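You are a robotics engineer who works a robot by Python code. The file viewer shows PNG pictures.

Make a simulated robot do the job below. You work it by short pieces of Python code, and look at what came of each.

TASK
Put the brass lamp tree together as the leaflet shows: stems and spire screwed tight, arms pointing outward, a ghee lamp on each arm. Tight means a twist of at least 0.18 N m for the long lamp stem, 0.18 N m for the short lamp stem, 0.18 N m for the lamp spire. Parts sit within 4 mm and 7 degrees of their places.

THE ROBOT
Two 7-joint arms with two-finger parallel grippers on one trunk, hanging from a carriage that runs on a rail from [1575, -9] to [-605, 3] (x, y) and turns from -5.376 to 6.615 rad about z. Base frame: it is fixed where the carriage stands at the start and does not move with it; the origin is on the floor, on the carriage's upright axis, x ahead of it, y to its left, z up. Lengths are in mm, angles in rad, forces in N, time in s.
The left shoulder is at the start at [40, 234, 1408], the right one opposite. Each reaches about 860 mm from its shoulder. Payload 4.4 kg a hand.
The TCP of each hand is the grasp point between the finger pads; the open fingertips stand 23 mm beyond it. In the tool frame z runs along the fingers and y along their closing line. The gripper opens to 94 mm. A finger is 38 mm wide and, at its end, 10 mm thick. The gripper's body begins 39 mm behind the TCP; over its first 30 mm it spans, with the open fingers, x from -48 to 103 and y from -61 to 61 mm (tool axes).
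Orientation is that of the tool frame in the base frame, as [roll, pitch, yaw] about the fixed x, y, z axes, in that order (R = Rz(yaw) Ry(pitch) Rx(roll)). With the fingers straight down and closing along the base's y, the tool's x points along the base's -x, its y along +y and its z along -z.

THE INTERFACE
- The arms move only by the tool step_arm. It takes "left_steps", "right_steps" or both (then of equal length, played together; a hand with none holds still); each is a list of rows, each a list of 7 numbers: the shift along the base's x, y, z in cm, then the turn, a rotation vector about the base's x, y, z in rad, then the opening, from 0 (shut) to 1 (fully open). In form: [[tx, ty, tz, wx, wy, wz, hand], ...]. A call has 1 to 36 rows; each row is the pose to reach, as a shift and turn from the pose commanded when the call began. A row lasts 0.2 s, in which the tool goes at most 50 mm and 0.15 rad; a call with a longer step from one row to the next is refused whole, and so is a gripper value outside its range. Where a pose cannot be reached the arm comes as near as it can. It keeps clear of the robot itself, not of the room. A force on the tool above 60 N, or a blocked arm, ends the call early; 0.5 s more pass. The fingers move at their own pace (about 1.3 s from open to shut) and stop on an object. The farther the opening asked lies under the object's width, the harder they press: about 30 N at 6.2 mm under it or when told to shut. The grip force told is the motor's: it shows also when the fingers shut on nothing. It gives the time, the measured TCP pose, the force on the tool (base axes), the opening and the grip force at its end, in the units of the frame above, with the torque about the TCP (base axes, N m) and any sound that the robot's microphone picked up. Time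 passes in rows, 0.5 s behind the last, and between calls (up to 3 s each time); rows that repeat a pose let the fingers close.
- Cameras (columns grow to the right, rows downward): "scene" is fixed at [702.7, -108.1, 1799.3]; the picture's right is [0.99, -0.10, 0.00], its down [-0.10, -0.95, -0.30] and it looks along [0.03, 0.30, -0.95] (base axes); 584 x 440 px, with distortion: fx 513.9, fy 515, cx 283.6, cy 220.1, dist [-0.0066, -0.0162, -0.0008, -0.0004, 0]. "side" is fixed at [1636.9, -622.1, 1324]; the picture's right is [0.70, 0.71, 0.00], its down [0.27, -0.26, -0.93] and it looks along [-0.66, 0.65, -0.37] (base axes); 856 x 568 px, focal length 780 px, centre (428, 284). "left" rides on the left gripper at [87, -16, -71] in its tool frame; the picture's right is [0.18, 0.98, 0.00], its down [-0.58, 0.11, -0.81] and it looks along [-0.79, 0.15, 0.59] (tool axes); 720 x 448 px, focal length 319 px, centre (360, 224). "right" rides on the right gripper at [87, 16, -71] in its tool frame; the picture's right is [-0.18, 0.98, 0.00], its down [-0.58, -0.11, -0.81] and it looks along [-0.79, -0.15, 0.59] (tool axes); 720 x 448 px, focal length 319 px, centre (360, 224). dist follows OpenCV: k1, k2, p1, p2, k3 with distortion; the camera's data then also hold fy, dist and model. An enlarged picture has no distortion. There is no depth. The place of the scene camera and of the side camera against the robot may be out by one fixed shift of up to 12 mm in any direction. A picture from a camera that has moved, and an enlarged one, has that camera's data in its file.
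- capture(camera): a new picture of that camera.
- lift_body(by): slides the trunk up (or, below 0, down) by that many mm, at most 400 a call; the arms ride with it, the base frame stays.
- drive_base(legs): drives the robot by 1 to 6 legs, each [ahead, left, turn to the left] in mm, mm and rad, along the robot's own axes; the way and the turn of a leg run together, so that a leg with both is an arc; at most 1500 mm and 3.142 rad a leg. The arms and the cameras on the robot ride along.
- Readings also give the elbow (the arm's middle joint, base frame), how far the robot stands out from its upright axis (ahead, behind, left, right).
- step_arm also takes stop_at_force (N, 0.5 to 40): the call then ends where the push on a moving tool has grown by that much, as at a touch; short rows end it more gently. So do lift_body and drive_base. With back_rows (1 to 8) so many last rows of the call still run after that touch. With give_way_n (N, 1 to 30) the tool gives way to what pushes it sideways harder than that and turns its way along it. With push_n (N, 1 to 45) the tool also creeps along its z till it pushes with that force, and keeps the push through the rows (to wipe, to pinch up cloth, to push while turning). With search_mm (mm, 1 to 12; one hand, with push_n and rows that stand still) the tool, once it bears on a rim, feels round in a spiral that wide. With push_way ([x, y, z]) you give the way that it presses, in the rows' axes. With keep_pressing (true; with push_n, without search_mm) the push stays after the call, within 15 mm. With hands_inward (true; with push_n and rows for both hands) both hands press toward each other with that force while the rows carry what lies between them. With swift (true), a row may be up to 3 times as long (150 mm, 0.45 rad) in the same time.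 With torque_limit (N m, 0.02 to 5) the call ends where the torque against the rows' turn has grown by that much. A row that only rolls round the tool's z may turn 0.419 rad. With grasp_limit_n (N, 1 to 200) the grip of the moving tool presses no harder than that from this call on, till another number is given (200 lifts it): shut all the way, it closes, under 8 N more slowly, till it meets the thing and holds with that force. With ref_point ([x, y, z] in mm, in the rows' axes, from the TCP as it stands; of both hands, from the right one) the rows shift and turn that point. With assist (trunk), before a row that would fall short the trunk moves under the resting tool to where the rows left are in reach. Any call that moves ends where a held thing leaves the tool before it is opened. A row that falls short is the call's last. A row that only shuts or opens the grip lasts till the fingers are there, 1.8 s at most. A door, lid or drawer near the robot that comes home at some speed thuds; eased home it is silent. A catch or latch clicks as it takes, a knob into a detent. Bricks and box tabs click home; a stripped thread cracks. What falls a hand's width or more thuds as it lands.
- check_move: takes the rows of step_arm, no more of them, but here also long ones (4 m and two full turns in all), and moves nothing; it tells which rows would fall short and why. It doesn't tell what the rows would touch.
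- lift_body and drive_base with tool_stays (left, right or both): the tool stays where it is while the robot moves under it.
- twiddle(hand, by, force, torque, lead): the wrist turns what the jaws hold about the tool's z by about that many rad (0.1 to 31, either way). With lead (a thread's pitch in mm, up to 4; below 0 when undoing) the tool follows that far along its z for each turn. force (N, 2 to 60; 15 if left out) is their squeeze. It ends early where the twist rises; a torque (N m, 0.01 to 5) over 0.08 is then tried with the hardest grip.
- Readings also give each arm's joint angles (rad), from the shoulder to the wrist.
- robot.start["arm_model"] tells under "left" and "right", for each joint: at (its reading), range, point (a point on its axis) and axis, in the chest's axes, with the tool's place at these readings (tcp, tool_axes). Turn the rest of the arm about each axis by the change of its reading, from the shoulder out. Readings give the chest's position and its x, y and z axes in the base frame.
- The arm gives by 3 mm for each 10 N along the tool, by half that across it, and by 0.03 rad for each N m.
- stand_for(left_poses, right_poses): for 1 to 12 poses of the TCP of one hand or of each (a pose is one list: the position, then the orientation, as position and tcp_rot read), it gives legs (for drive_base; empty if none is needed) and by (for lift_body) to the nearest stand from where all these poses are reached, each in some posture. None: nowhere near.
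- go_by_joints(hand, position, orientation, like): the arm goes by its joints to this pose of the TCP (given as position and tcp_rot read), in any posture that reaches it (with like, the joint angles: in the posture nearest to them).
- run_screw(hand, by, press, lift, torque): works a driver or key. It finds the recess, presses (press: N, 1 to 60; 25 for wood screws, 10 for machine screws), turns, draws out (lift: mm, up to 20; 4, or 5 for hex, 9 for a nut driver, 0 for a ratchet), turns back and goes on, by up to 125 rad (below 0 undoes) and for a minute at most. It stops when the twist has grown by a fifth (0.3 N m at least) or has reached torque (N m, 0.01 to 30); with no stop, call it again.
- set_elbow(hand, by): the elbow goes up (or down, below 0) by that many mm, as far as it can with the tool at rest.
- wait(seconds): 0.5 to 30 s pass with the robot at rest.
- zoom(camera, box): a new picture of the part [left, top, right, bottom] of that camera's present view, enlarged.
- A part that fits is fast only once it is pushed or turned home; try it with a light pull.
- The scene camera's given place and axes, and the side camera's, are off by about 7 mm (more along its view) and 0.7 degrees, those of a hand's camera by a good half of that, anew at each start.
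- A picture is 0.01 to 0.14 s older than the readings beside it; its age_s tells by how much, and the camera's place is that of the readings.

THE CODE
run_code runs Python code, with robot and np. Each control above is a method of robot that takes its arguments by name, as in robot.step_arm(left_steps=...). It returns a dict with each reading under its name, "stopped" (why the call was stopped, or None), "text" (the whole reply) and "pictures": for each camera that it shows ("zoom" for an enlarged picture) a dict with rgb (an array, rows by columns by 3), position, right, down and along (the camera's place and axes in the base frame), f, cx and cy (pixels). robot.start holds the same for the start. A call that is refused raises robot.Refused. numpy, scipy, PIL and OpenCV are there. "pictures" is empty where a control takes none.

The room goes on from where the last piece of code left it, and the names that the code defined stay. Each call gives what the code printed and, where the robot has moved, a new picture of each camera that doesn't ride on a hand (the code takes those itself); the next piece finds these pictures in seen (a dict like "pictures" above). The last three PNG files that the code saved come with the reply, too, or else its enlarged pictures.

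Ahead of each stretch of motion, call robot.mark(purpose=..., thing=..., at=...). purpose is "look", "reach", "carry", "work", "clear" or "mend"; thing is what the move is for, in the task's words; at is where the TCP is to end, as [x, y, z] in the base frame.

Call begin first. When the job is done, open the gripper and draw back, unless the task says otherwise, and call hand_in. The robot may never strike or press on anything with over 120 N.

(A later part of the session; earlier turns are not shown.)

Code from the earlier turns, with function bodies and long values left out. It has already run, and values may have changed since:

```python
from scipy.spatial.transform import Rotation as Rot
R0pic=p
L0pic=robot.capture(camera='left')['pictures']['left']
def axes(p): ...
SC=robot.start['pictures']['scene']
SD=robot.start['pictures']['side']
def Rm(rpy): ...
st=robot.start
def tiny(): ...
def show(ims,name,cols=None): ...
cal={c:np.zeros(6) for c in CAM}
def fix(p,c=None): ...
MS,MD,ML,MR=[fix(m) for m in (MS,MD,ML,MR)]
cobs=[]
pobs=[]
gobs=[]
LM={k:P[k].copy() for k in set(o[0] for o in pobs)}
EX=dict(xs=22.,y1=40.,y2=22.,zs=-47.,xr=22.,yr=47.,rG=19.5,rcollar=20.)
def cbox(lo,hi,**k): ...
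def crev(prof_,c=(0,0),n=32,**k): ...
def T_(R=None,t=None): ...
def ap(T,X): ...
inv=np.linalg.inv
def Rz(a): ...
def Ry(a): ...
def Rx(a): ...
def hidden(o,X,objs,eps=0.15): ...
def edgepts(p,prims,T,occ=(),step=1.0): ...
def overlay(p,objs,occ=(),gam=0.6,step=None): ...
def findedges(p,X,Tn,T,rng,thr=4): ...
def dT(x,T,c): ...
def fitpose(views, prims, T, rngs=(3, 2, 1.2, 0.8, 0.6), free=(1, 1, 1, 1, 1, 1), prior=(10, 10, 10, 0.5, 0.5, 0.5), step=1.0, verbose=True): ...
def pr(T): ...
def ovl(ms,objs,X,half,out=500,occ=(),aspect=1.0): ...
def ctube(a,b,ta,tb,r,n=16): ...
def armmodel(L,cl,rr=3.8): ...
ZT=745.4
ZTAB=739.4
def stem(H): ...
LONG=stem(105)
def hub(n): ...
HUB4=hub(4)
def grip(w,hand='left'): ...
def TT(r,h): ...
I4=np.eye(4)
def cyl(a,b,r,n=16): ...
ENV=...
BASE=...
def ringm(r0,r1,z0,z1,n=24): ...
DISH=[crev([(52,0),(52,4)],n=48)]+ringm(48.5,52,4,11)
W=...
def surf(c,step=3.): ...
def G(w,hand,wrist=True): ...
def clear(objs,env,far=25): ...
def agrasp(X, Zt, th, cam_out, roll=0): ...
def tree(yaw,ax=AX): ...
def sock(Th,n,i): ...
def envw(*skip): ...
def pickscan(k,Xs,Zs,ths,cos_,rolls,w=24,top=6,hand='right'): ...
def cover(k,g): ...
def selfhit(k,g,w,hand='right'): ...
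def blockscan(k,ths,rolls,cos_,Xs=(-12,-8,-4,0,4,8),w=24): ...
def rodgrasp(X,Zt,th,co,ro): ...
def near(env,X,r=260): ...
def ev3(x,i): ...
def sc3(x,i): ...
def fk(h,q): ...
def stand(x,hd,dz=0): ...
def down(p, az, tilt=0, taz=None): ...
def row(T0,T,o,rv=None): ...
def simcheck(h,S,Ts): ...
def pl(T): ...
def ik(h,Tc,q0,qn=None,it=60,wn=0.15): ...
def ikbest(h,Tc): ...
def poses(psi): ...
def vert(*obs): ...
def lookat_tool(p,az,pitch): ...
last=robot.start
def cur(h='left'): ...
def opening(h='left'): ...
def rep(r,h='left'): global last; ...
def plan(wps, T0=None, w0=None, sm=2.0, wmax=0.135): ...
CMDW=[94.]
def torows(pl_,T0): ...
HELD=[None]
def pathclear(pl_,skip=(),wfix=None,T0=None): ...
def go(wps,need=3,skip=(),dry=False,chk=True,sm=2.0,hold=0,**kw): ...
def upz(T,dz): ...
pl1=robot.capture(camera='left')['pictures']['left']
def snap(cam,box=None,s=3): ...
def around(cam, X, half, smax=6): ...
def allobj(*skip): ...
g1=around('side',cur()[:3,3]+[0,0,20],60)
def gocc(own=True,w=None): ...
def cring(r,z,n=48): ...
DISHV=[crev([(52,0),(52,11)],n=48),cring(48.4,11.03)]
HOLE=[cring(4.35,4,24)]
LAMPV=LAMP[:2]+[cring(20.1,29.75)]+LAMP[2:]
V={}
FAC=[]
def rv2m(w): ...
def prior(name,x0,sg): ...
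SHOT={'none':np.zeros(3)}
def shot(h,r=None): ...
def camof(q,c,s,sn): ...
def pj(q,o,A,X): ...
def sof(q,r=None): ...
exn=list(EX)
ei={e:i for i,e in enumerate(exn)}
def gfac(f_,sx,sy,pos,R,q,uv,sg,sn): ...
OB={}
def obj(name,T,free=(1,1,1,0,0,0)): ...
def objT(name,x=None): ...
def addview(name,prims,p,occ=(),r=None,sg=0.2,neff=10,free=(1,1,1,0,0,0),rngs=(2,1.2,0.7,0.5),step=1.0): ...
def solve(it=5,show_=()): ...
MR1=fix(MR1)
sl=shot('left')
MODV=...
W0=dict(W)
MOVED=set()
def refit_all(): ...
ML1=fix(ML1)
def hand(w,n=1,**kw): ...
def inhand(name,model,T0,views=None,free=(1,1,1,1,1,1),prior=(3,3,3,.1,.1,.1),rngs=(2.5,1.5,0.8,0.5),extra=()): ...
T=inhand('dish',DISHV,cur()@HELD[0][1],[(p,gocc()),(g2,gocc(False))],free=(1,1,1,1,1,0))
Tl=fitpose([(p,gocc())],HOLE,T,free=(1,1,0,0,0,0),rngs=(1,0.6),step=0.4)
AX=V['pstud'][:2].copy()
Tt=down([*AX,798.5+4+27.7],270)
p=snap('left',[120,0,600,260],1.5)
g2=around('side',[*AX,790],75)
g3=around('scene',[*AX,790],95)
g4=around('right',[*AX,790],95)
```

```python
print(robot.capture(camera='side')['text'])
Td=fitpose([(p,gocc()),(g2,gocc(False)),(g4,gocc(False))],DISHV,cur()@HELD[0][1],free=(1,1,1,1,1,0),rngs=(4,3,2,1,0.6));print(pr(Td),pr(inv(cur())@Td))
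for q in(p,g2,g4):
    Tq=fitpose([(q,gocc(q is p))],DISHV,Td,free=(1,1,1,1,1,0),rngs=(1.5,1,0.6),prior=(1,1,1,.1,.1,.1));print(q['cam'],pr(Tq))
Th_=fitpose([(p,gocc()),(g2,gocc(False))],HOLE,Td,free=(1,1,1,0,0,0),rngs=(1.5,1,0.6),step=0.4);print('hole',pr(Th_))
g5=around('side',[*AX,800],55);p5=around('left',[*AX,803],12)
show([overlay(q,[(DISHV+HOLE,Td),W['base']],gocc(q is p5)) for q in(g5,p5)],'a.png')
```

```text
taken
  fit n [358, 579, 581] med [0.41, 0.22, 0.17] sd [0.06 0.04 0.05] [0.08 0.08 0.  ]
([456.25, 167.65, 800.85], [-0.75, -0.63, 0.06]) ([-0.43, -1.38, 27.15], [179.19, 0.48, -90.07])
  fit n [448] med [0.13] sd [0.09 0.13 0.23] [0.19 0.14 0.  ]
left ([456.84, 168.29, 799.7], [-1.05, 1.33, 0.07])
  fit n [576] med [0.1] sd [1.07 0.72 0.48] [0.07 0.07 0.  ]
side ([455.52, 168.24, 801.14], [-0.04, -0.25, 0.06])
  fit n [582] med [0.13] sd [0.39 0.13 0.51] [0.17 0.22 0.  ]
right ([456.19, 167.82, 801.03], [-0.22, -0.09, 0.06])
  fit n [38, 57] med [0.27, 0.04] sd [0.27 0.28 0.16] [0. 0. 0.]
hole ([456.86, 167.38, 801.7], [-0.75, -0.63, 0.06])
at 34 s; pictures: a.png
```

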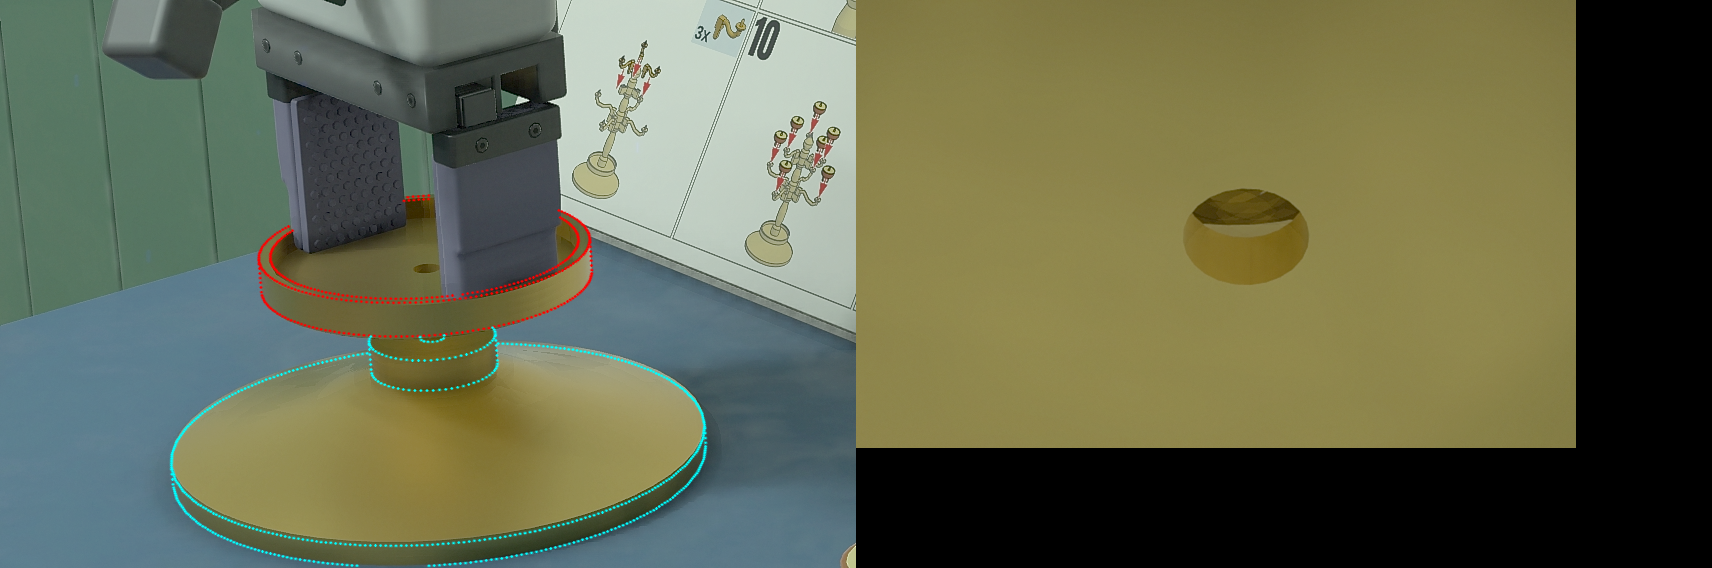

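```python
def camT(q):
    q=fix(dict(q,cam=q.get('cam','left')));return T_(q['A0'].T,q['pos0'])
MNT=inv(TT(st,'left'))@camT(L0pic);print(MNT,(inv(T_(Rm([0,0,0]),[0,0,0]))@MNT)[:3,3])
def tcp_of(q): return camT(q)@inv(MNT)
print(pr(cur()));print(pr(tcp_of(p)),p['age_s']);print(pr(tcp_of(p5)),p5['age_s'])
for i in range(3):
    q=robot.capture(camera='left');print({k:v for k,v in q.items() if k not in('pictures',)},pr(tcp_of(q['pictures']['left'])))
print(open('now.json').read()[:1500])
tiny()
```

```text
[[  0.18  -0.58  -0.79  85.62]
 [  0.98   0.11   0.15 -17.49]
 [ -0.    -0.81   0.59 -71.38]
 [  0.     0.     0.     1.  ]] [ 85.62 -17.49 -71.38]
([454.8, 167.2, 828.0], [-179.85, 0.06, -90.01])
([455.37, 164.14, 828.86], [-179.76, 0.01, -90.04]) 0.025
([455.65, 164.29, 829.46], [-179.71, -0.05, -90.12]) 0.039
{'stopped': None, 'text': 'taken', 'taken': ''} ([455.66, 164.29, 829.46], [-179.71, -0.05, -90.13])
{'stopped': None, 'text': 'taken', 'taken': ''} ([455.65, 164.29, 829.46], [-179.71, -0.05, -90.12])
{'stopped': None, 'text': 'taken', 'taken': ''} ([455.65, 164.29, 829.46], [-179.71, -0.05, -90.12])
{"scene": "pics/172_scene", "side": "pics/172_side"}
at 36 s; pictures: t.png
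```

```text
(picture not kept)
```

```python
print('t0',(inv(TT(st,'left'))@camT(L0pic))[:3,3])
print('t15.7',camT(ML1)[:3,3],camT(pl1)[:3,3],'reading 808.3 110.4 871.0',tcp_of(ML1)[:3,3])
print('t30',(inv(cur())@camT(p5))[:3,3])
r=robot.wait(seconds=0.5);rep(r);q=robot.capture(camera='left')['pictures']['left'];print((inv(cur())@camT(q))[:3,3],camT(q)[:3,3],r['chest position'],r['robot x, y, heading'],r['right_position'])
Sx=T_(np.array(r['chest axes']).T,r['chest position']);print(r['chest axes'],pr(Sx@fk('left',r['left_joint angles'])[0]))
q=robot.capture(camera='right')['pictures']['right'];print((inv(cur('right'))@camT(dict(q,cam='right')))[:3,3],camT(dict(q,cam='right'))[:3,3],MR1['pos0'])
tiny()
```

```text
t0 [ 85.62 -17.49 -71.38]
t15.7 [821.1  22.9 941.9] [821.1  22.9 941.9] reading 808.3 110.4 871.0 [807.15 109.32 870.71]
t30 [ 88.42 -18.01 -73.04]
t 38.2 stop: None | pos [456.  166.9 828.7] F [ 0.2 -0.6 -2.5] M [ 0.01 -0.01 -0.01] w 71.8 gf 0.0 q [-0.71  1.01 -0.07  1.51  1.03 -0.77  0.02] elb [ 479.  -48. 1236.]
[ 88.12 -16.81 -72.34] [472.6  78.7 901. ] [1031.0, -5.1, 1408.2] [1035.2, -5.0, 1.528] [960.1, 313.5, 1360.2]
[[0.0411, 0.9992, 0.0], [-0.9992, 0.0411, -0.0001], [-0.0001, 0.0, 1.0]] ([455.15, 167.46, 829.83], [-179.86, 0.07, -89.99])
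[ 86.59  16.65 -71.46] [ 998.8  335.5 1464.6] [ 998.6  335.7 1464.7]
at 38 s; pictures: scene, side, t.png
```

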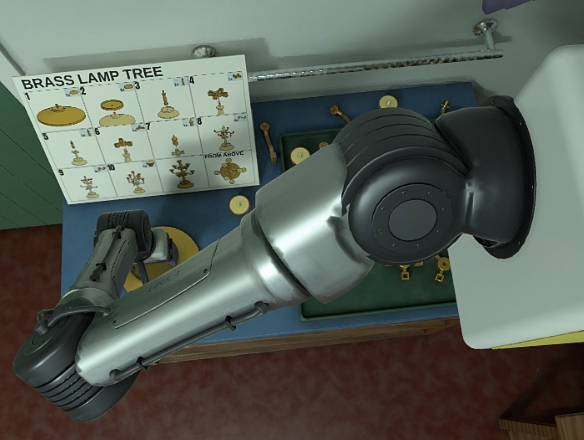

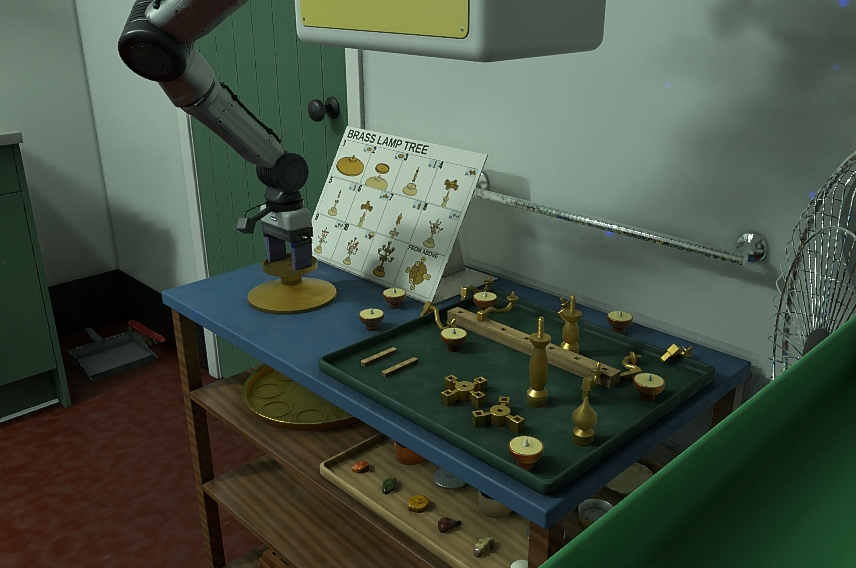

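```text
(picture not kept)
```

```python
def meanT(Ts,w=None): return T_(Rot.from_matrix([T[:3,:3] for T in Ts]).mean(w).as_matrix(),np.average([T[:3,3] for T in Ts],0,w))
T15=T_(Rm([np.pi,0,0]),[0,0,0]);T15=SHOT[sl]
Rl=[(inv(TT(st,'left'))@camT(L0pic)),inv(cur())@camT(p5)];Rr=[inv(TT(st,'right'))@camT(R0pic),inv(cur('right'))@camT(MR1)]
Mi=np.diag([1,-1,1.]);Mc=np.diag([-1,1,1.])
Rn=Rot.from_matrix([T[:3,:3] for T in Rl]+[Mi@T[:3,:3]@Mc for T in Rr]).mean().as_matrix();print(Rn.round(4)*100)
M0={'left':T_(Rn,[87,-16,-71]),'right':T_(Mi@Rn@Mc,[87,16,-71])}
def camtcp(q): 
    U,S_,Vt=np.linalg.svd(q['Arep']);return T_((U@Vt).T,q['prep'])@inv(M0[q['cam']])
def hfix(q,T):
    if 'prep' not in q: c=camT(q);q['prep']=c[:3,3];q['Arep']=c[:3,:3].T
    C=T@M0[q['cam']];q['pos0']=C[:3,3];q['A0']=C[:3,:3].T;q.update(fix(q));return q
def ctcp(q): return camT(q)@inv(M0[q['cam']]) if 'prep' not in q else camtcp(q)
TS={'l0':meanT([TT(st,'left'),ctcp(L0pic)]),'r0':meanT([TT(st,'right'),ctcp(R0pic)]),'r1':meanT([cur('right'),ctcp(MR1)]),'l2':meanT([cur(),ctcp(p5)])}
TS['l1']=ctcp(ML1);TS['l1'][:3,3]=(TS['l1'][:3,3]+[808.3,110.4,871.0])/2
V.clear();FAC.clear();OB.clear()
for c in('left','right'): prior('c'+c,np.zeros(6),[2.8]*3+[0.0045]*3);V['c'+c]=cal[c].copy()
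prior('shift',np.zeros(3),[5]*3)
for c,p_ in(('scene',SC),('side',SD)):
    V['c'+c]=cal[c].copy();FAC.append((['c'+c,'shift'],lambda x,s,A0=axes(p_):np.r_[(x[:3]-A0@s)/[4,4,7],x[3:]/0.008],None,'prior '+c))
V['none']=np.zeros(6);FAC.append((['none'],lambda x:x*1e5,None,'none'))
def newshot(n,T): TS[n]=T.copy();prior(n,np.zeros(6),[0.45]*3+[0.0009]*3);SHOT[n]=T[:3,3].copy()
for n in list(TS): newshot(n,TS[n])
def tag(q,n): hfix(q,TS[n]);q['shot']=n;return q
def sof(q,r=None): return q.get('shot','none')
def tag0(q): return tag(q,q['cam'][0]+'0') if q['cam'] in('left','right') else q
for n in LM: V['p'+n]=LM[n].copy()
V['ex']=np.array([EX[e] for e in exn])
for n,q,uv in pobs:
    sn=sof(tag0(q))
    def f(c,s,X,q=q,uv=uv,sn=sn): u,d=pj(q,*camof(q,c,s,sn),X);return (u-uv)*d/q['f']/0.3
    FAC.append((['c'+q['cam'],sn,'p'+n],f,2,n+q['cam']))
for n,q,pts in cobs:
    sn=sof(tag0(q))
    def f(c,s,C,E,q=q,pts=pts,sn=sn,k=ei['rG' if n[0]=='G' else 'r'+n]):
        o,A=camof(q,c,s,sn);d=np.c_[(pts-[q['cx'],q['cy']])/q['f'],np.ones(len(pts))]@A;X=o+d*((C[2]-o[2])/d[:,2])[:,None]
        return (np.linalg.norm(X[:,:2]-C[:2],axis=1)-E[k])/0.3*np.sqrt(3/len(pts))
    FAC.append((['c'+q['cam'],sn,'p'+n,'ex'],f,2,n+q['cam']))
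def gf(f_,sx,sy,n,q,uv,sg): gfac(f_,sx,sy,TS[n][:3,3],TS[n][:3,:3],{a:b for a,b in q.items() if a!='rgb'},np.array(uv,float),sg,n)
for f_,sx,sy,pos,R,q,uv,sg in gobs: gf(f_,sx,sy,'l0' if pos[1]>100 else 'r0',tag0(q),uv,sg)
for f_,sy,uv in(('s1',1,(249,167)),('s2',1,(292,184)),('s2',-1,(401,229)),('s1',-1,(447,247))): gf(f_,1,sy,'l1',g1,uv,1.2)
for f_,sy,uv in(('s1',1,(266,45)),('s2',1,(298,58)),('s2',-1,(377,88)),('s1',-1,(411,100))): gf(f_,1,sy,'l2',g5,uv,1.2)
for g in(('G1','G2','G4','G5'),('G3','G6','G7'),('r1','r3','r4'),('x1','x2'),('b1','b2')):
    FAC.append((['p'+n for n in g],lambda *X:(np.array(X)[:,2]-np.array(X)[:,2].mean())/0.15,None,'lev'))
FAC.append((['pstud','pcollar'],lambda a,b:(a-b)[:2]/0.15,None,'vert'));FAC.append((['ex'],lambda E:np.array([(E[ei['xs']]-E[ei['xr']]-0.5)/0.7]),None,'xs'))
tag(ML1,'l1');tag(MR1,'r1');tag0(ML);tag0(MR)
solve(3)
occ1=[(G(55.5,'left')[:9],TS['l1'])]
BASE=[crev([(85,0),(85,8),(20,32.3)],n=48,crease=18),crev([(20,32),(20,42.3)]),crev([(3.9,42.3),(3.9,57.8),(3,59.2)],n=16)]
W['base']=(BASE,W['base'][1]);W0['base']=W['base'];ML1=fix(ML1);MR1=fix(MR1)
for k,m,fr in(('dish',DISHV,(1,1,1,0,0,0)),('hub4',HUB4,(1,1,1,0,0,1)),('L7',LAMPV,(1,1,1,0,0,0)),('base',BASE,(1,1,1,0,0,0)),('L4',LAMPV,(1,1,1,0,0,0))):
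    obj(k,W0[k][1],fr)
    for m_ in(MS,MD): addview(k,m,m_,[v for n,v in W0.items() if n!=k])
    if k in('dish','hub4','L7','base'): addview(k,m,ML1,occ1,sg=0.2 if k in('dish','hub4') else 0.4)
    if k!='hub4': addview(k,m,MR1,[(G(55.5,'left'),TS['l1'])],sg=0.3,rngs=(3,2,1,0.7))
solve(4,('obase','pstud','l0','l1','l2','r1'));tiny()
```

```text
[[ 18.43 -58.2  -79.21]
 [ 98.29  10.97  14.81]
 [  0.08 -80.58  59.22]]
bad [('collarside', 4.4)]
scene [-7.93 -7.2   2.58] [-0.06  0.27 -0.58] sd [2.35 2.33 1.44] [0.13 0.11 0.07]
side [ 1.74  0.31 -2.13] [-0.02  0.11 -0.33] sd [1.58 0.98 1.9 ] [0.04 0.06 0.04]
left [-1.44  5.02 -3.94] [-0.03 -0.25  0.1 ] sd [0.22 0.28 0.39] [0.08 0.1  0.1 ]
right [-0.19 -3.15  0.88] [ 0.28 -0.28  0.37] sd [0.19 0.26 0.38] [0.07 0.08 0.07]
bad [('collarside', 4.5), ('L4side', 3.3)]
scene [-8.56 -6.14  2.55] [-0.14  0.24 -0.56] sd [1.36 1.65 0.52] [0.09 0.07 0.05]
side [ 1.82 -0.09 -3.33] [-0.    0.1  -0.32] sd [1.32 0.72 0.82] [0.03 0.05 0.03]
left [-1.56  4.98 -4.13] [-0.07 -0.33  0.07] sd [0.18 0.24 0.28] [0.06 0.06 0.06]
right [-0.22 -3.12  0.79] [ 0.23 -0.29  0.37] sd [0.16 0.22 0.29] [0.04 0.05 0.06]
obase [458.01 166.68 739.86] [0.36 0.33 0.34]
pstud [458.04 166.57 798.88] [0.38 0.36 0.41]
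l0 [ 0.33  0.18 -0.08] [0.35 0.36 0.28]
l1 [0.01 0.02 0.26] [0.31 0.36 0.27]
l2 [ 0.12  0.07 -0.18] [0.4  0.36 0.3 ]
r1 [-0.21 -0.22 -0.1 ] [0.36 0.4  0.39]
at 38 s; pictures: t.png
```

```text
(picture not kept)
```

```python
EST=[TS['l2'].copy()]
def cur(h='left'): return EST[0].copy() if h=='left' else TT(last,h)
def shotT(n,x=None): return dT(V[n] if x is None else x,TS[n],TS[n][:3,3])
p=tag(snap('left',[120,0,600,260],1.5),'l2');g2=around('side',[*AX,790],75);g4=tag(around('right',[*AX,790],95),'r1')
T0=cur()@T_(np.diag([1.,-1,-1]),[0,0,27.7]);Td=fitpose([(p,gocc()),(g2,gocc(False)),(g4,gocc(False))],DISHV,T0,free=(1,1,1,1,1,0),rngs=(2,1,0.6));print(pr(Td))
obj('dish2',Td,(1,1,1,1,1,0))
for q in(p,g2,g4):
    addview('dish2',DISHV,q,gocc(q is p),free=(1,1,1,1,1,0));addview('base',BASE,q,gocc(q is p)+[(DISHV,Td)],sg=0.25)
FAC.append((['l2','odish2'],lambda s,x:(inv(shotT('l2',s))@objT('dish2',x))[:2,3]/0.25,2,'centred'))
solve(4,('obase','pstud','odish2','l2'));print(pr(shotT('l2')),pr(inv(shotT('l2'))@objT('dish2')))
show([overlay(fix(q),[(DISHV,objT('dish2')),(BASE,objT('base'))],gocc(q is p)) for q in(p,g4)],'a.png',2)
```

```text
fit n [546, 568, 577] med [0.14, 0.14, 0.3] sd [0.05 0.04 0.04] [0.05 0.06 0.  ]
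([456.53, 167.6, 800.93], [0.16, 0.03, -90.05])
bad [('collarside', 4.5), ('baseright', 3.4), ('L4side', 3.2)]
scene [-8.17 -6.81  2.12] [-0.09  0.26 -0.58] sd [1.33 1.63 0.48] [0.09 0.07 0.05]
side [ 1.68  0.   -3.55] [-0.    0.09 -0.34] sd [1.27 0.7  0.73] [0.03 0.05 0.03]
left [-1.53  4.79 -4.42] [-0.06 -0.33  0.06] sd [0.17 0.22 0.21] [0.06 0.06 0.06]
right [-0.21 -3.25  0.64] [ 0.24 -0.27  0.37] sd [0.15 0.21 0.27] [0.04 0.05 0.06]
obase [457.94 166.56 739.91] [0.29 0.3  0.31]
pstud [457.95 166.43 798.92] [0.32 0.34 0.41]
odish2 [456.59 167.19 801.11] [0.29 0.3  0.31]
l2 [ 0.04  0.34 -0.25] [0.28 0.31 0.26]
([456.52, 166.67, 829.09], [-179.82, 0.04, -90.05]) ([-0.5, 0.02, 27.97], [-179.94, 0.11, -0.0])
at 41 s; pictures: a.png
```

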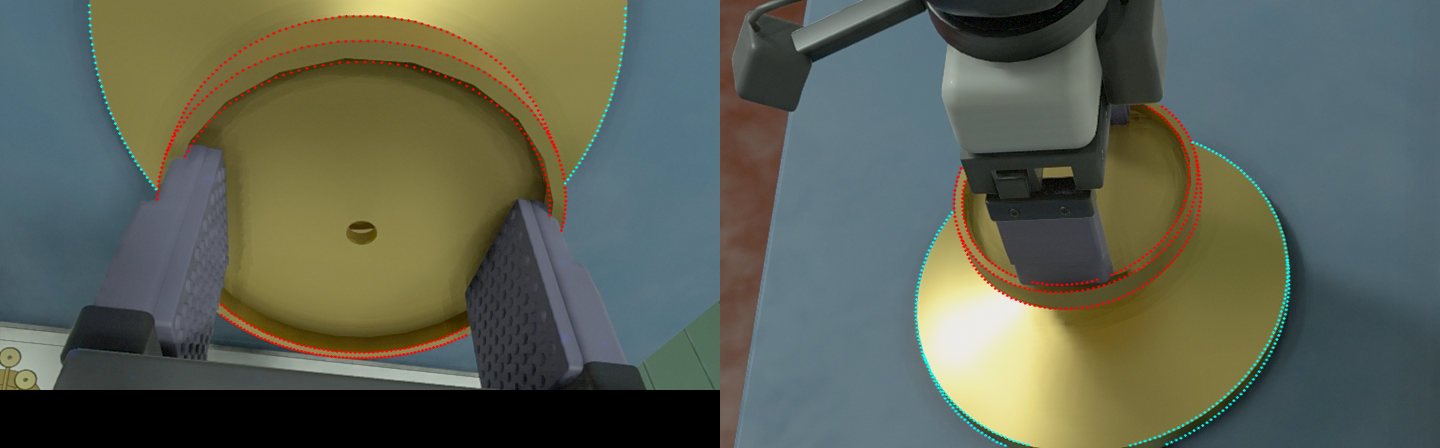

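```python
def meas():
    q=robot.capture(camera='left')['pictures']['left'];q['cam']='left';return ctcp(q)
def go(wps,need=3,skip=(),dry=False,chk=True,sm=2.0,hold=0,**kw):
    pl_=plan(wps,sm=sm);pl_+=[pl_[-1]]*hold
    bg,bh=pathclear(pl_,skip,wfix=opening() if HELD[0] else None) if need is not None else ((99,),(99,));print('rows',len(pl_),'clear grip',bg,'held',bh)
    if chk:
        sub=pl_ if len(pl_)<=36 else pl_[1::2]
        c=robot.check_move(left_steps=torows(sub,cur()))['text']
        if 'every row' not in c:
            print(c)
            if not dry: raise RuntimeError('reach')
    if dry: return pl_
    if need is not None and min(bg[0],bh[0])<need: raise RuntimeError('too close')
    for i in range(0,len(pl_),36):
        part=pl_[i:i+36];r=robot.step_arm(left_steps=torows(part,cur()),**kw);EST[0]=part[-1][0].copy();CMDW[0]=part[-1][1];rep(r)
        if r['stopped']: break
    Tm=meanT([TT(r,'left'),meas()]);d=Tm[:3,3]-EST[0][:3,3];a=Rot.from_matrix(Tm[:3,:3]@EST[0][:3,:3].T).as_rotvec();print('   off',d,np.degrees(a))
    if r['stopped'] or 'push_n' in kw or np.linalg.norm(d)>3.5 or np.linalg.norm(a)>0.02: EST[0]=Tm;print('   estimate reset')
    else: EST[0]=meanT([EST[0],Tm],[0.7,0.3])
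    if HELD[0]: W[HELD[0][0]]=(W[HELD[0][0]][0],cur()@HELD[0][1])
    return r
def rep(r,h='left'):
    global last; last=r
    print('t',r['t'],'stop:',r['stopped'],'| pos',np.array(r[h+'_position']),'F',np.array(r[h+'_force']),'M',np.array(r[h+'_torque']),'w',r[h+'_gripper_width'],'gf',r[h+'_gripper_force'],'q',np.array(r[h+'_joint angles']),'elb',np.round(r[h+'_elbow']))
    known=('t:','left_','right_','trunk travel','robot x','stands out','chest ','left joints allow')
    ex=[l for l in r['text'].split('\n') if l.strip() and not l.startswith(known)]
    if ex: print('   >>',' | '.join(ex))
    return r
def sh(T,d): return T_(None,d)@T
EST[0]=shotT('l2');HELD[0]=('dish',inv(cur())@objT('dish2'))
AX=(objT('base')[:2,3]+V['pstud'][:2])/2;d=np.r_[AX-objT('dish2')[:2,3],0]
robot.mark(purpose='carry',thing='lamp dish',at=list(cur()[:3,3]+d+[0,0,-19]))
r=go([(sh(cur(),d+[0,0,-0.4]),82,1),(sh(cur(),d+[0,0,-6]),82,1.5),(sh(cur(),d+[0,0,-20.5]),82,2.5)],need=None,sm=1,stop_at_force=6)
g2=around('side',[*AX,790],60);p=snap('left',[120,0,600,260],1.5);show([g2,p],'a.png')
```

```text
rows 13 clear grip (99,) held (99,)
t 43.9 stop: stopped in row 13 (left hand): the force on the tool changed by as much as was asked; the commanded pose now lies on the row's line, as far along as the tool got | pos [457.3 165.4 809.7] F [ 0.   0.3 -0.2] M [0.   0.06 0.01] w 71.8 gf 0.1 q [-0.65  0.98 -0.11  1.45  1.02 -0.76 -0.02] elb [ 487.  -47. 1216.]
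   >> stopped in row 13 (left hand): the force on the tool changed by as much as was asked; the commanded pose now lies on the row's line, as far along as the tool got
   off [ 0.04 -0.6   1.68] [0.04 0.11 0.07]
   estimate reset
at 44 s; pictures: scene, side, a.png
```

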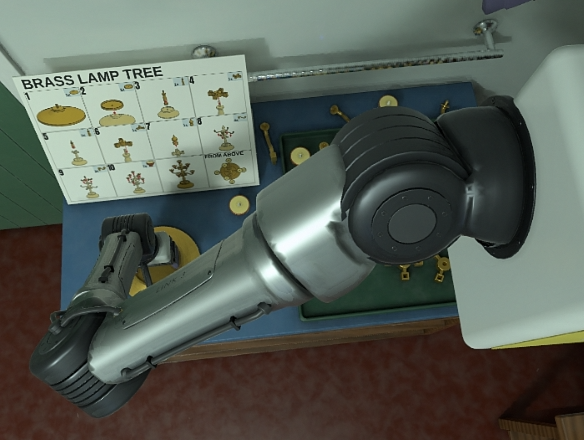

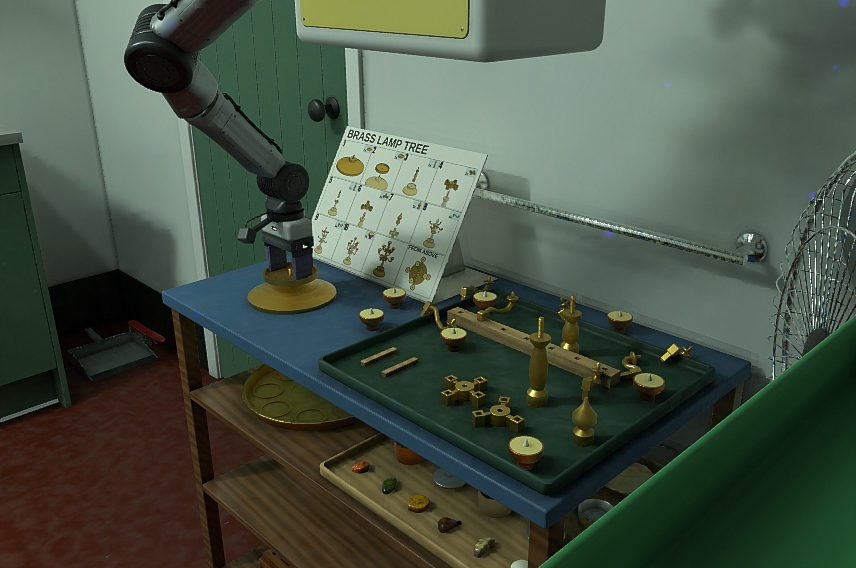

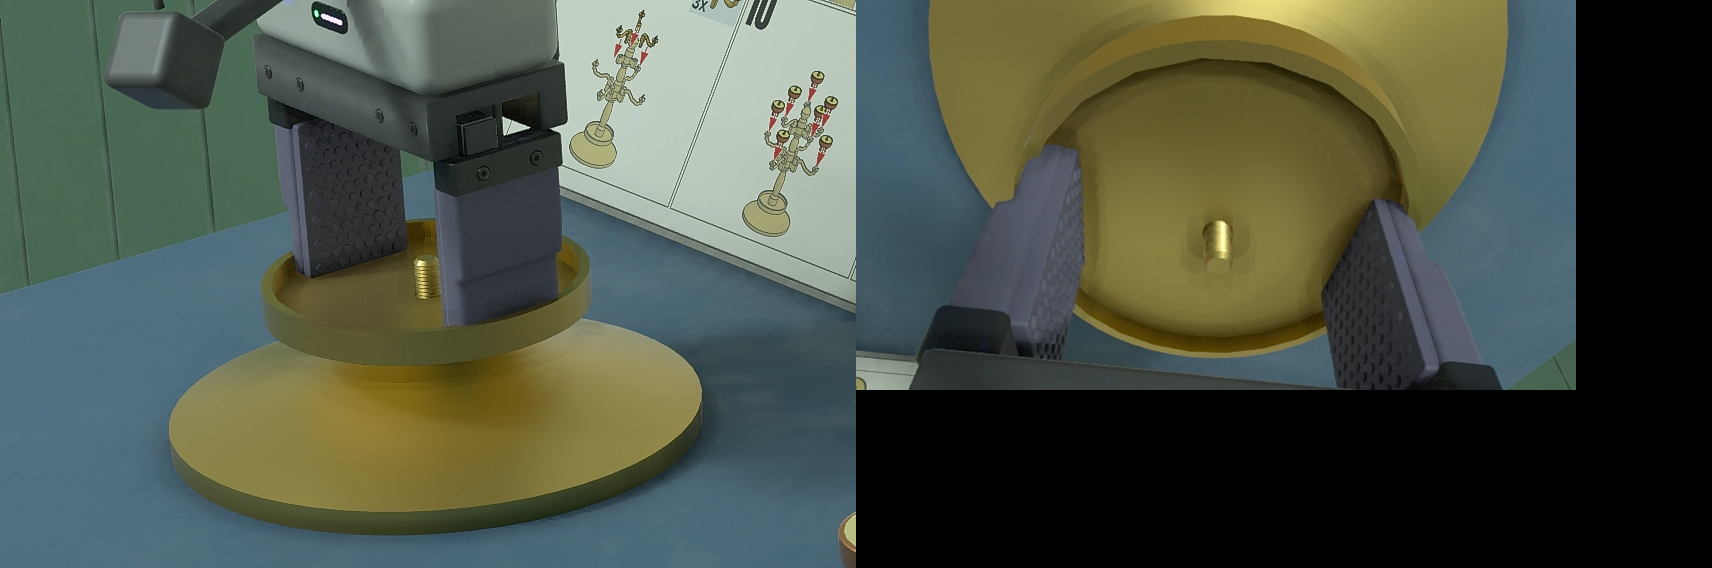

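```python
ZD=782.1;ZH4=ZD+4+105;ZH3=ZH4+18+75
W['dish']=(DISH,T_(None,[*AX,ZD]));HELD[0]=None
refit_all()
NS=[2]
def here():
    NS[0]+=1;n='l%d'%NS[0];newshot(n,cur());return n
def lsnap(X,half,n=None):
    q=around('left',X,half);return tag(q,n) if n else hfix(q,cur())
def rsnap(X,half): return tag(around('right',X,half),'r1')
def rfix(q):
    T=shotT(q['shot']);q=dict(q);q.pop('shot');return hfix(q,T)
robot.mark(purpose='clear',thing='lamp dish',at=list(cur()[:3,3]+[0,0,50]))
hand(60)
Tg=down(W['long'][1][:3,3]+[0,0,102],270)
robot.mark(purpose='reach',thing='long lamp stem',at=list(Tg[:3,3]))
r=go([(upz(cur(),55),58,25),(sh(Tg,[-130,-10,85]),50,48),(upz(Tg,68),50,35)],need=0.5)
p=lsnap([Tg[:3,3]+[0,0,25],Tg[:3,3]-[0,0,100]],30);g2=around('side',Tg[:3,3]+[0,0,0],110)
show([overlay(p,[W['long']],gocc()),overlay(g2,[W['long'],(grip(opening()),cur())])],'a.png')
```

```text
long [1047.9   175.66  746.3 ] [0.54 0.31 0.25]; short [991.82 331.75 745.89] [0.33 0.31 0.28]; spire [1152.6   140.06  745.78] [0.63 0.44 0.15]; hub4 [962.68 114.24 745.8 ] [0.6  0.19 0.2 ]; hub3 [1043.49   98.73  745.84] [0.65 0.28 0.17]; L1 [1133.03   43.23  745.35] [0.77 0.37 0.15]; L2 [1153.32  299.74  745.3 ] [0.42 0.51 0.13]; L3 [991.97 476.72 739.41] [0.12 0.37 0.21]; L4 [777.22 367.85 745.45] [0.18 0.09 0.28]; L5 [844.3  214.7  745.46] [0.42 0.1  0.25]; L6 [635.17 273.5  739.61] [ 0.22 -0.12  0.32]; L7 [678.02 180.42 739.58] [ 0.37 -0.11  0.3 ]; A1 [830.   299.53 766.64] [0.29 0.16 0.22]; A2 [719.33 375.3  757.68] [0.13 0.04 0.29]; A3 [718.5  276.1  758.07] [ 0.3  -0.01  0.38]; A4 [920.54 418.52 761.91] [0.17 0.25 0.24]; A5 [1121.59  417.75  763.91] [ 0.05  0.18 -0.23]; A6 [1104.64  333.93  752.44] [0.22 0.38 0.17]; A7 [1093.42  231.66  763.28] [0.49 0.38 0.16]; 
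t 45.5 stop: None | pos [457.4 165.9 810.5] F [-0.2 -0.9  0.2] M [0.03 0.   0.01] w 60.2 gf 0.0 q [-0.65  0.98 -0.11  1.45  1.02 -0.76 -0.02] elb [ 487.  -47. 1216.]
rows 18 clear grip (2.7, 'dish', 0, 0) held (99,)
t 49.6 stop: None | pos [1048.   175.5  918. ] F [ 0.2 -0.5  0.7] M [ 0.02 -0.02  0.05] w 50.8 gf 0.1 q [-0.28  0.04 -0.84  2.   -0.18 -1.78  0.83] elb [ 803.  -37. 1041.]
   off [-0.23 -0.01  2.03] [-0.07 -0.06  0.04]
at 50 s; pictures: scene, side, a.png
```

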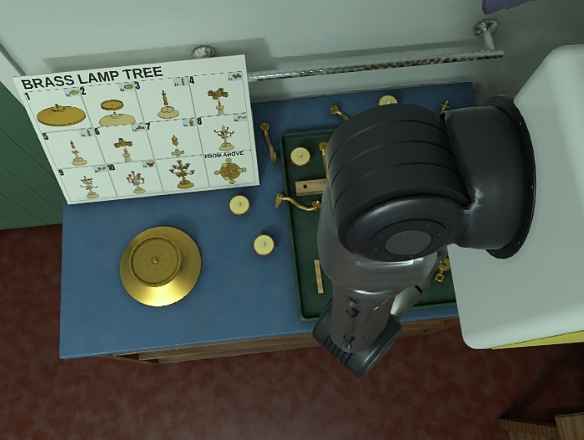

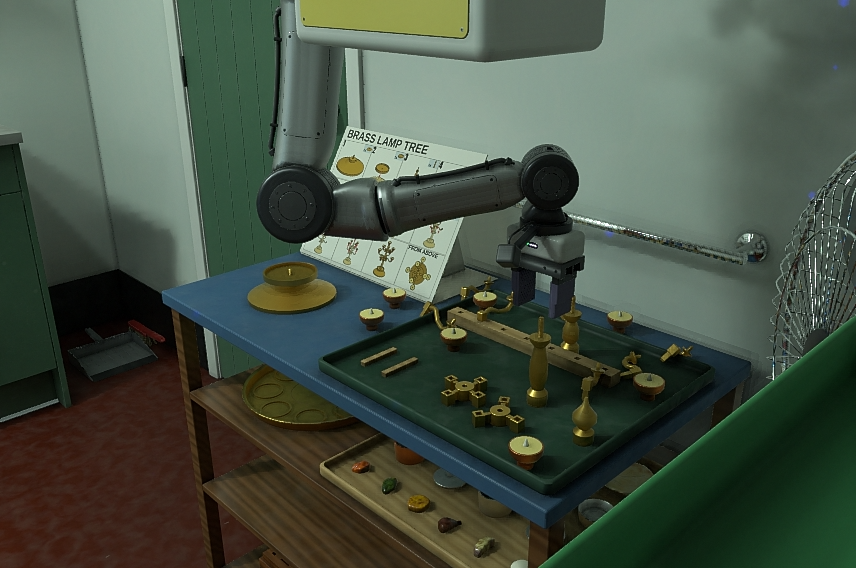

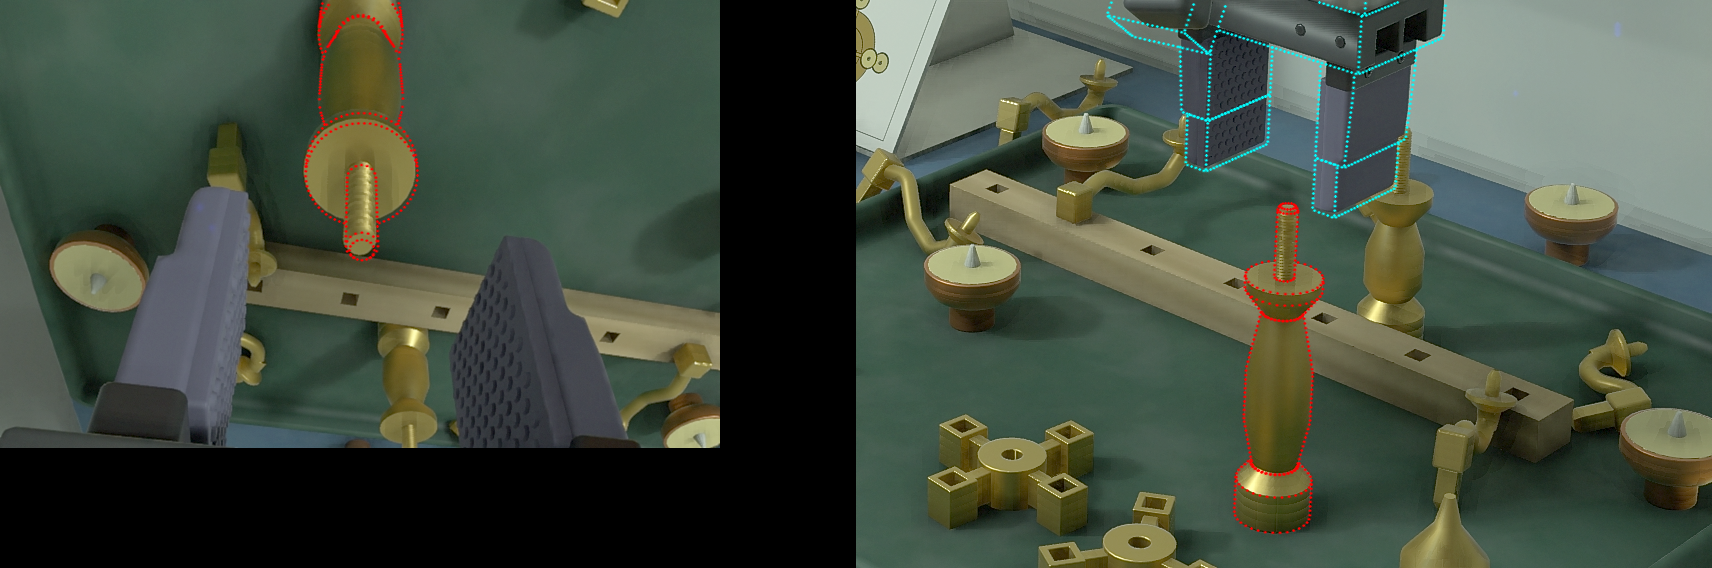

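```python
def stemv(H): return [crev([(14.9,0),(14.9,16.3)]),crev([(14.9,16.3),(9.3,24)],use=False),crev([(9,24),(13,23+(H-23)*0.24),(13,23+(H-23)*0.5),(8,H-15)],crease=60,use=False),crev([(8,H-15),(14.9,H-5)],use=False),crev([(14.95,H-5),(14.95,H)]),crev([(3.9,H),(3.9,H+28.5),(3,H+30)],n=16)]
LONGV=stemv(105);SHORTV=stemv(75);MODV['long']=LONGV;MODV['short']=SHORTV
LAMPV=[crev([(10,0),(10,12)],use=False),crev([(10,11),(18,16),(21.9,23),(21.9,29.7)],crease=45,use=False),cring(20.08,29.75),crev([(3.7,29.7),(1,39.5)],n=12,use=False)]
for i in range(1,8): MODV['L%d'%i]=LAMPV
RACKV=[cbox([-20,-13,-20],[321,13,0],use=False)]+[cbox([50*i-4.25,-4.25,-0.02],[50*i+4.25,4.25,0.01]) for i in range(7)]
MODV['rack']=RACKV;W0['rack']=(RACKV,T_(Rz(-0.0052),[780,300.2,765.9]))
def static(k,T=None):
    if k+'_' in OB: return k+'_'
    fr=(1,1,1,1,1,1) if k[0]=='A' else (1,1,1,0,0,k[0] in 'hr');obj(k+'_',W[k][1] if k in W else W0[k][1],fr)
    for m_ in(MS,MD): addview(k+'_',MODV[k],m_,[v for n,v in W0.items() if n!=k]+[ENV['rim']],free=fr,sg=0.3 if k[0]=='A' else 0.2)
    return k+'_'
for k in('long','short','hub3','rack','L1','L2','L3','L5','spire'): static(k)
OB['hub4_']=OB['hub4'];
FAC.append((['olong_','oshort_','ohub3_','ohub4'],lambda a,b,c,d:np.array([objT('long_',a)[2,3]-objT('hub3_',c)[2,3],objT('short_',b)[2,3]-objT('hub3_',c)[2,3],objT('hub4',d)[2,3]-objT('hub3_',c)[2,3]])/0.1,None,'trayz'))
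n=here();pw=tag(snap('left',[0,0,720,260],2),n);p=tag(p,n)
oc=lambda k:gocc()+allobj(k)
addview('long_',LONGV,p,oc('long'),rngs=(3,2,1,0.5));addview('rack_',RACKV,pw,oc('rack'));addview('L2_',LAMPV,pw,oc('L2'));addview('hub4',HUB4,pw,oc('hub4'))
solve(4,('olong_','oshort_','ohub3_','orack_',n));EST[0]=shotT(n);print(pr(cur()),'stem in tool',pr(inv(cur())@objT('long_')))
show([overlay(rfix(p),[(LONGV,objT('long_')),(RACKV,objT('rack_')),(LAMPV,objT('L2_'))],gocc())],'a.png')
```

```text
bad [('collarside', 4.4), ('dishscene', 3.3), ('baseright', 3.7), ('L4side', 3.3), ('long_side', 3.4), ('short_side', 3.6), ('spire_scene', 3.2), ('spire_side', 3.4), ('rack_left', 3.7), ('L2_left', 12.9)]
scene [-8.74 -6.87  1.91] [-0.08  0.23 -0.59] sd [0.91 0.97 0.42] [0.05 0.05 0.04]
side [ 1.41 -0.01 -4.36] [ 0.01  0.08 -0.36] sd [1.   0.59 0.55] [0.02 0.04 0.02]
left [-1.54  4.82 -4.46] [-0.08 -0.33  0.  ] sd [0.16 0.21 0.21] [0.05 0.05 0.05]
right [-0.2  -3.25  0.59] [ 0.24 -0.25  0.37] sd [0.15 0.21 0.27] [0.04 0.05 0.05]
olong_ [1048.14  175.49  745.57] [0.26 0.37 0.3 ]
oshort_ [992.03 331.73 745.54] [0.28 0.36 0.31]
ohub3_ [1043.66   98.51  745.54] [0.29 0.37 0.3 ]
orack_ [779.84 300.1  765.41] [0.27 0.31 0.31]
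l3 [-0.14  0.21  0.61] [0.25 0.33 0.28]
([1047.7, 175.86, 917.52], [179.96, -0.02, -90.02]) stem in tool ([0.31, -0.55, 171.95], [-179.98, 0.04, -90.02])
at 50 s; pictures: a.png
```

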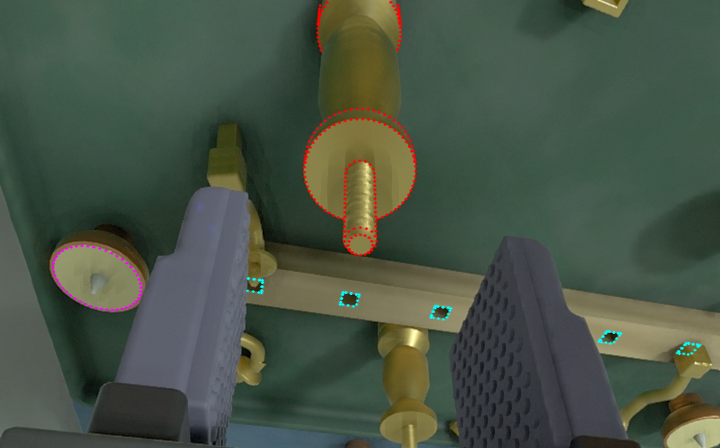

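```python
W['long']=(LONG,objT('long_'));Tg=down(W['long'][1][:3,3]+[0,0,102],270)
robot.mark(purpose='reach',thing='long lamp stem',at=list(Tg[:3,3]))
r=go([(upz(Tg,25),44,25),(Tg,40,12)],need=2)
hand(0)
p=lsnap([Tg[:3,3]+[0,0,20],Tg[:3,3]-[0,0,90]],22);g2=around('side',Tg[:3,3]+[0,0,-30],85)
T=inhand('long',LONGV,W['long'][1],[(p,gocc()),(g2,gocc(False))],free=(1,1,1,1,1,0),prior=(1,1,.5,.03,.03,.03),rngs=(1.5,0.8,0.5))
show([overlay(p,[(LONGV,T)],gocc()),overlay(g2,[(LONGV,T),(grip(opening()),cur())])],'a.png')
```

```text
rows 6 clear grip (5.0, 'long', 4, 5) held (99,)
t 51.4 stop: None | pos [1047.3  175.8  846.7] F [0.5 0.2 0.1] M [-0.01 -0.02 -0.02] w 45.0 gf 0.1 q [-0.26  0.06 -0.83  1.79 -0.15 -1.57  0.86] elb [ 798.  -33. 1035.]
   off [-0.22  0.44 -0.75] [-0.17  0.01 -0.01]
t 52.0 stop: None | pos [1047.3  175.8  846.7] F [ 0.5 -0.4  0.3] M [-0.03  0.01 -0.02] w 28.7 gf 30.1 q [-0.26  0.06 -0.83  1.79 -0.15 -1.58  0.86] elb [ 798.  -33. 1035.]
  fit n [304, 235] med [0.11, 0.19] sd [0.06 0.11 0.13] [0.08 0.06 0.  ]
in hand ([-0.08, -0.18, 101.22], [-179.69, 0.12, -90.0]) world ([1048.25, 175.61, 746.13], [0.26, -0.12, -0.0])
at 52 s; pictures: scene, side, a.png
```

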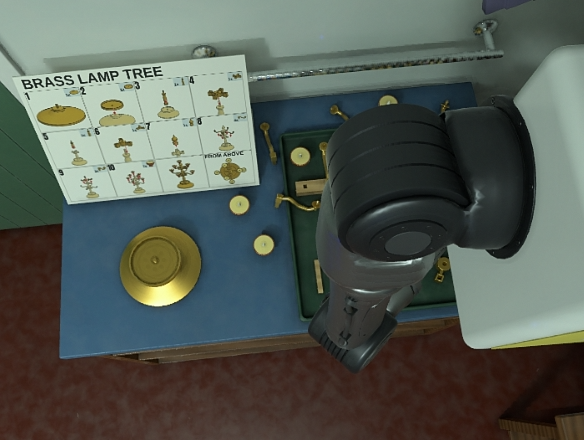

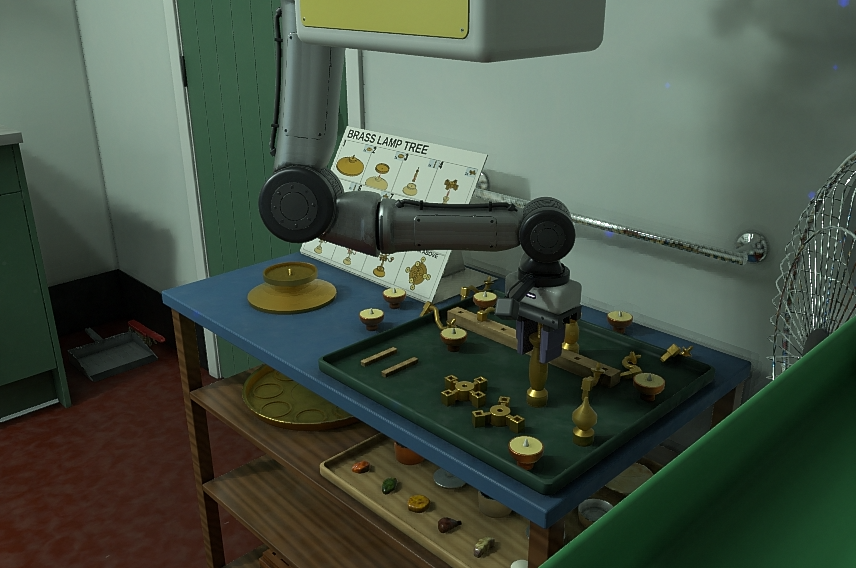

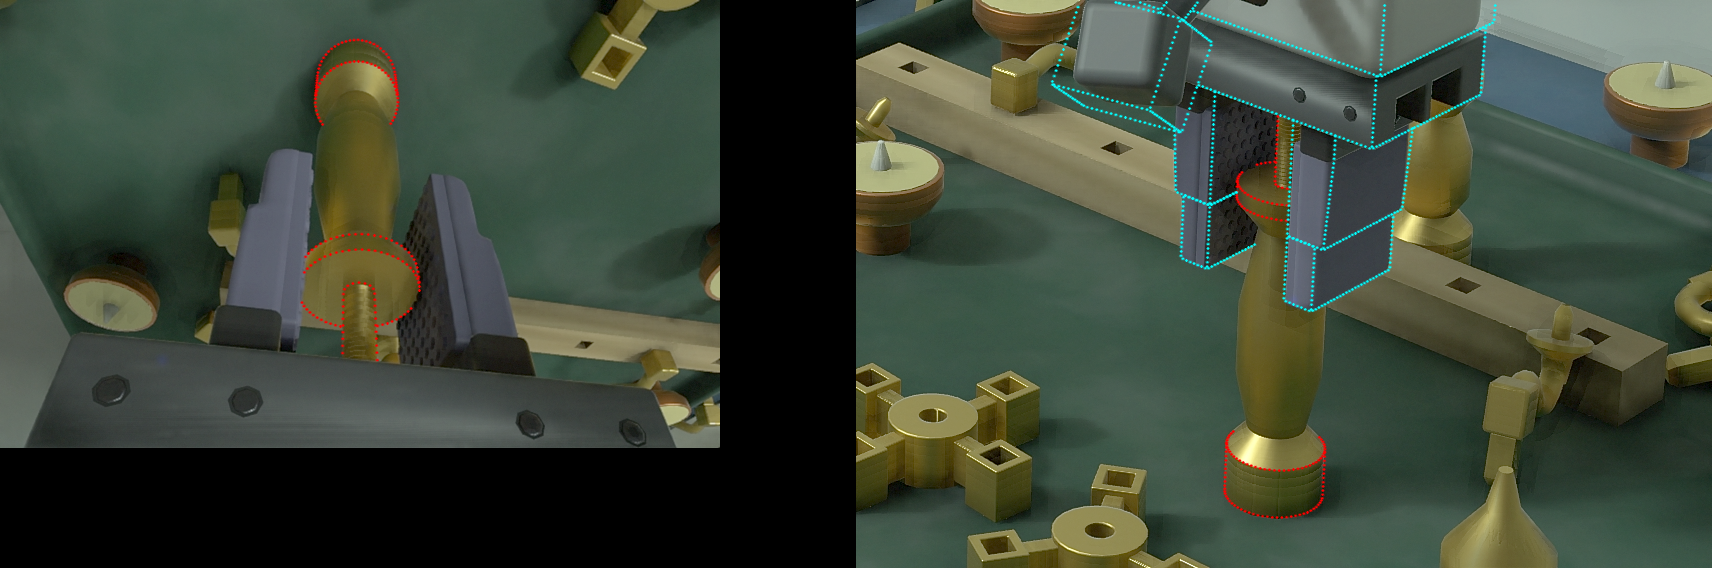

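```python
g=HELD[0][1];Tt=down([*AX,798.9+5+101.5],270)
robot.mark(purpose='carry',thing='long lamp stem',at=list(Tt[:3,3]))
r=go([(upz(cur(),62),0,28),(sh(Tt,[60,0,22]),0,45),(upz(Tt,14),0,25),(Tt,0,10)],need=2.5,skip=('A7',))
r=rep(robot.wait(seconds=1.0));EST[0]=meanT([cur(),TT(r,'left'),meas()])
n=here();p=lsnap([[*AX,790],[*AX,910]],45,n);g2=around('side',[*AX,850],85);g4=rsnap([*AX,830],95)
show([overlay(q,[(LONGV,cur()@g),(DISHV,W['dish'][1]),W['base']],gocc(q is p)) for q in(p,g2,g4)],'a.png',2)
```

```text
rows 20 clear grip (99,) held (5.6, 'base', 0, 19)
t 56.4 stop: None | pos [458.6 165.  905.2] F [-0.2  0.7 -4.4] M [ 0.   -0.01  0.01] w 28.7 gf 29.7 q [-0.92  0.9   0.35  1.75  0.98 -1.04 -0.04] elb [ 493. -106. 1246.]
   off [ 0.51 -0.88  0.52] [-0.15  0.07 -0.05]
t 57.4 stop: None | pos [458.8 165.2 905.3] F [ 1.3 -0.8 -4.3] M [0. 0. 0.] w 28.7 gf 30.2 q [-0.92  0.9   0.35  1.75  0.98 -1.04 -0.04] elb [ 493. -106. 1246.]
at 57 s; pictures: scene, side, a.png
```

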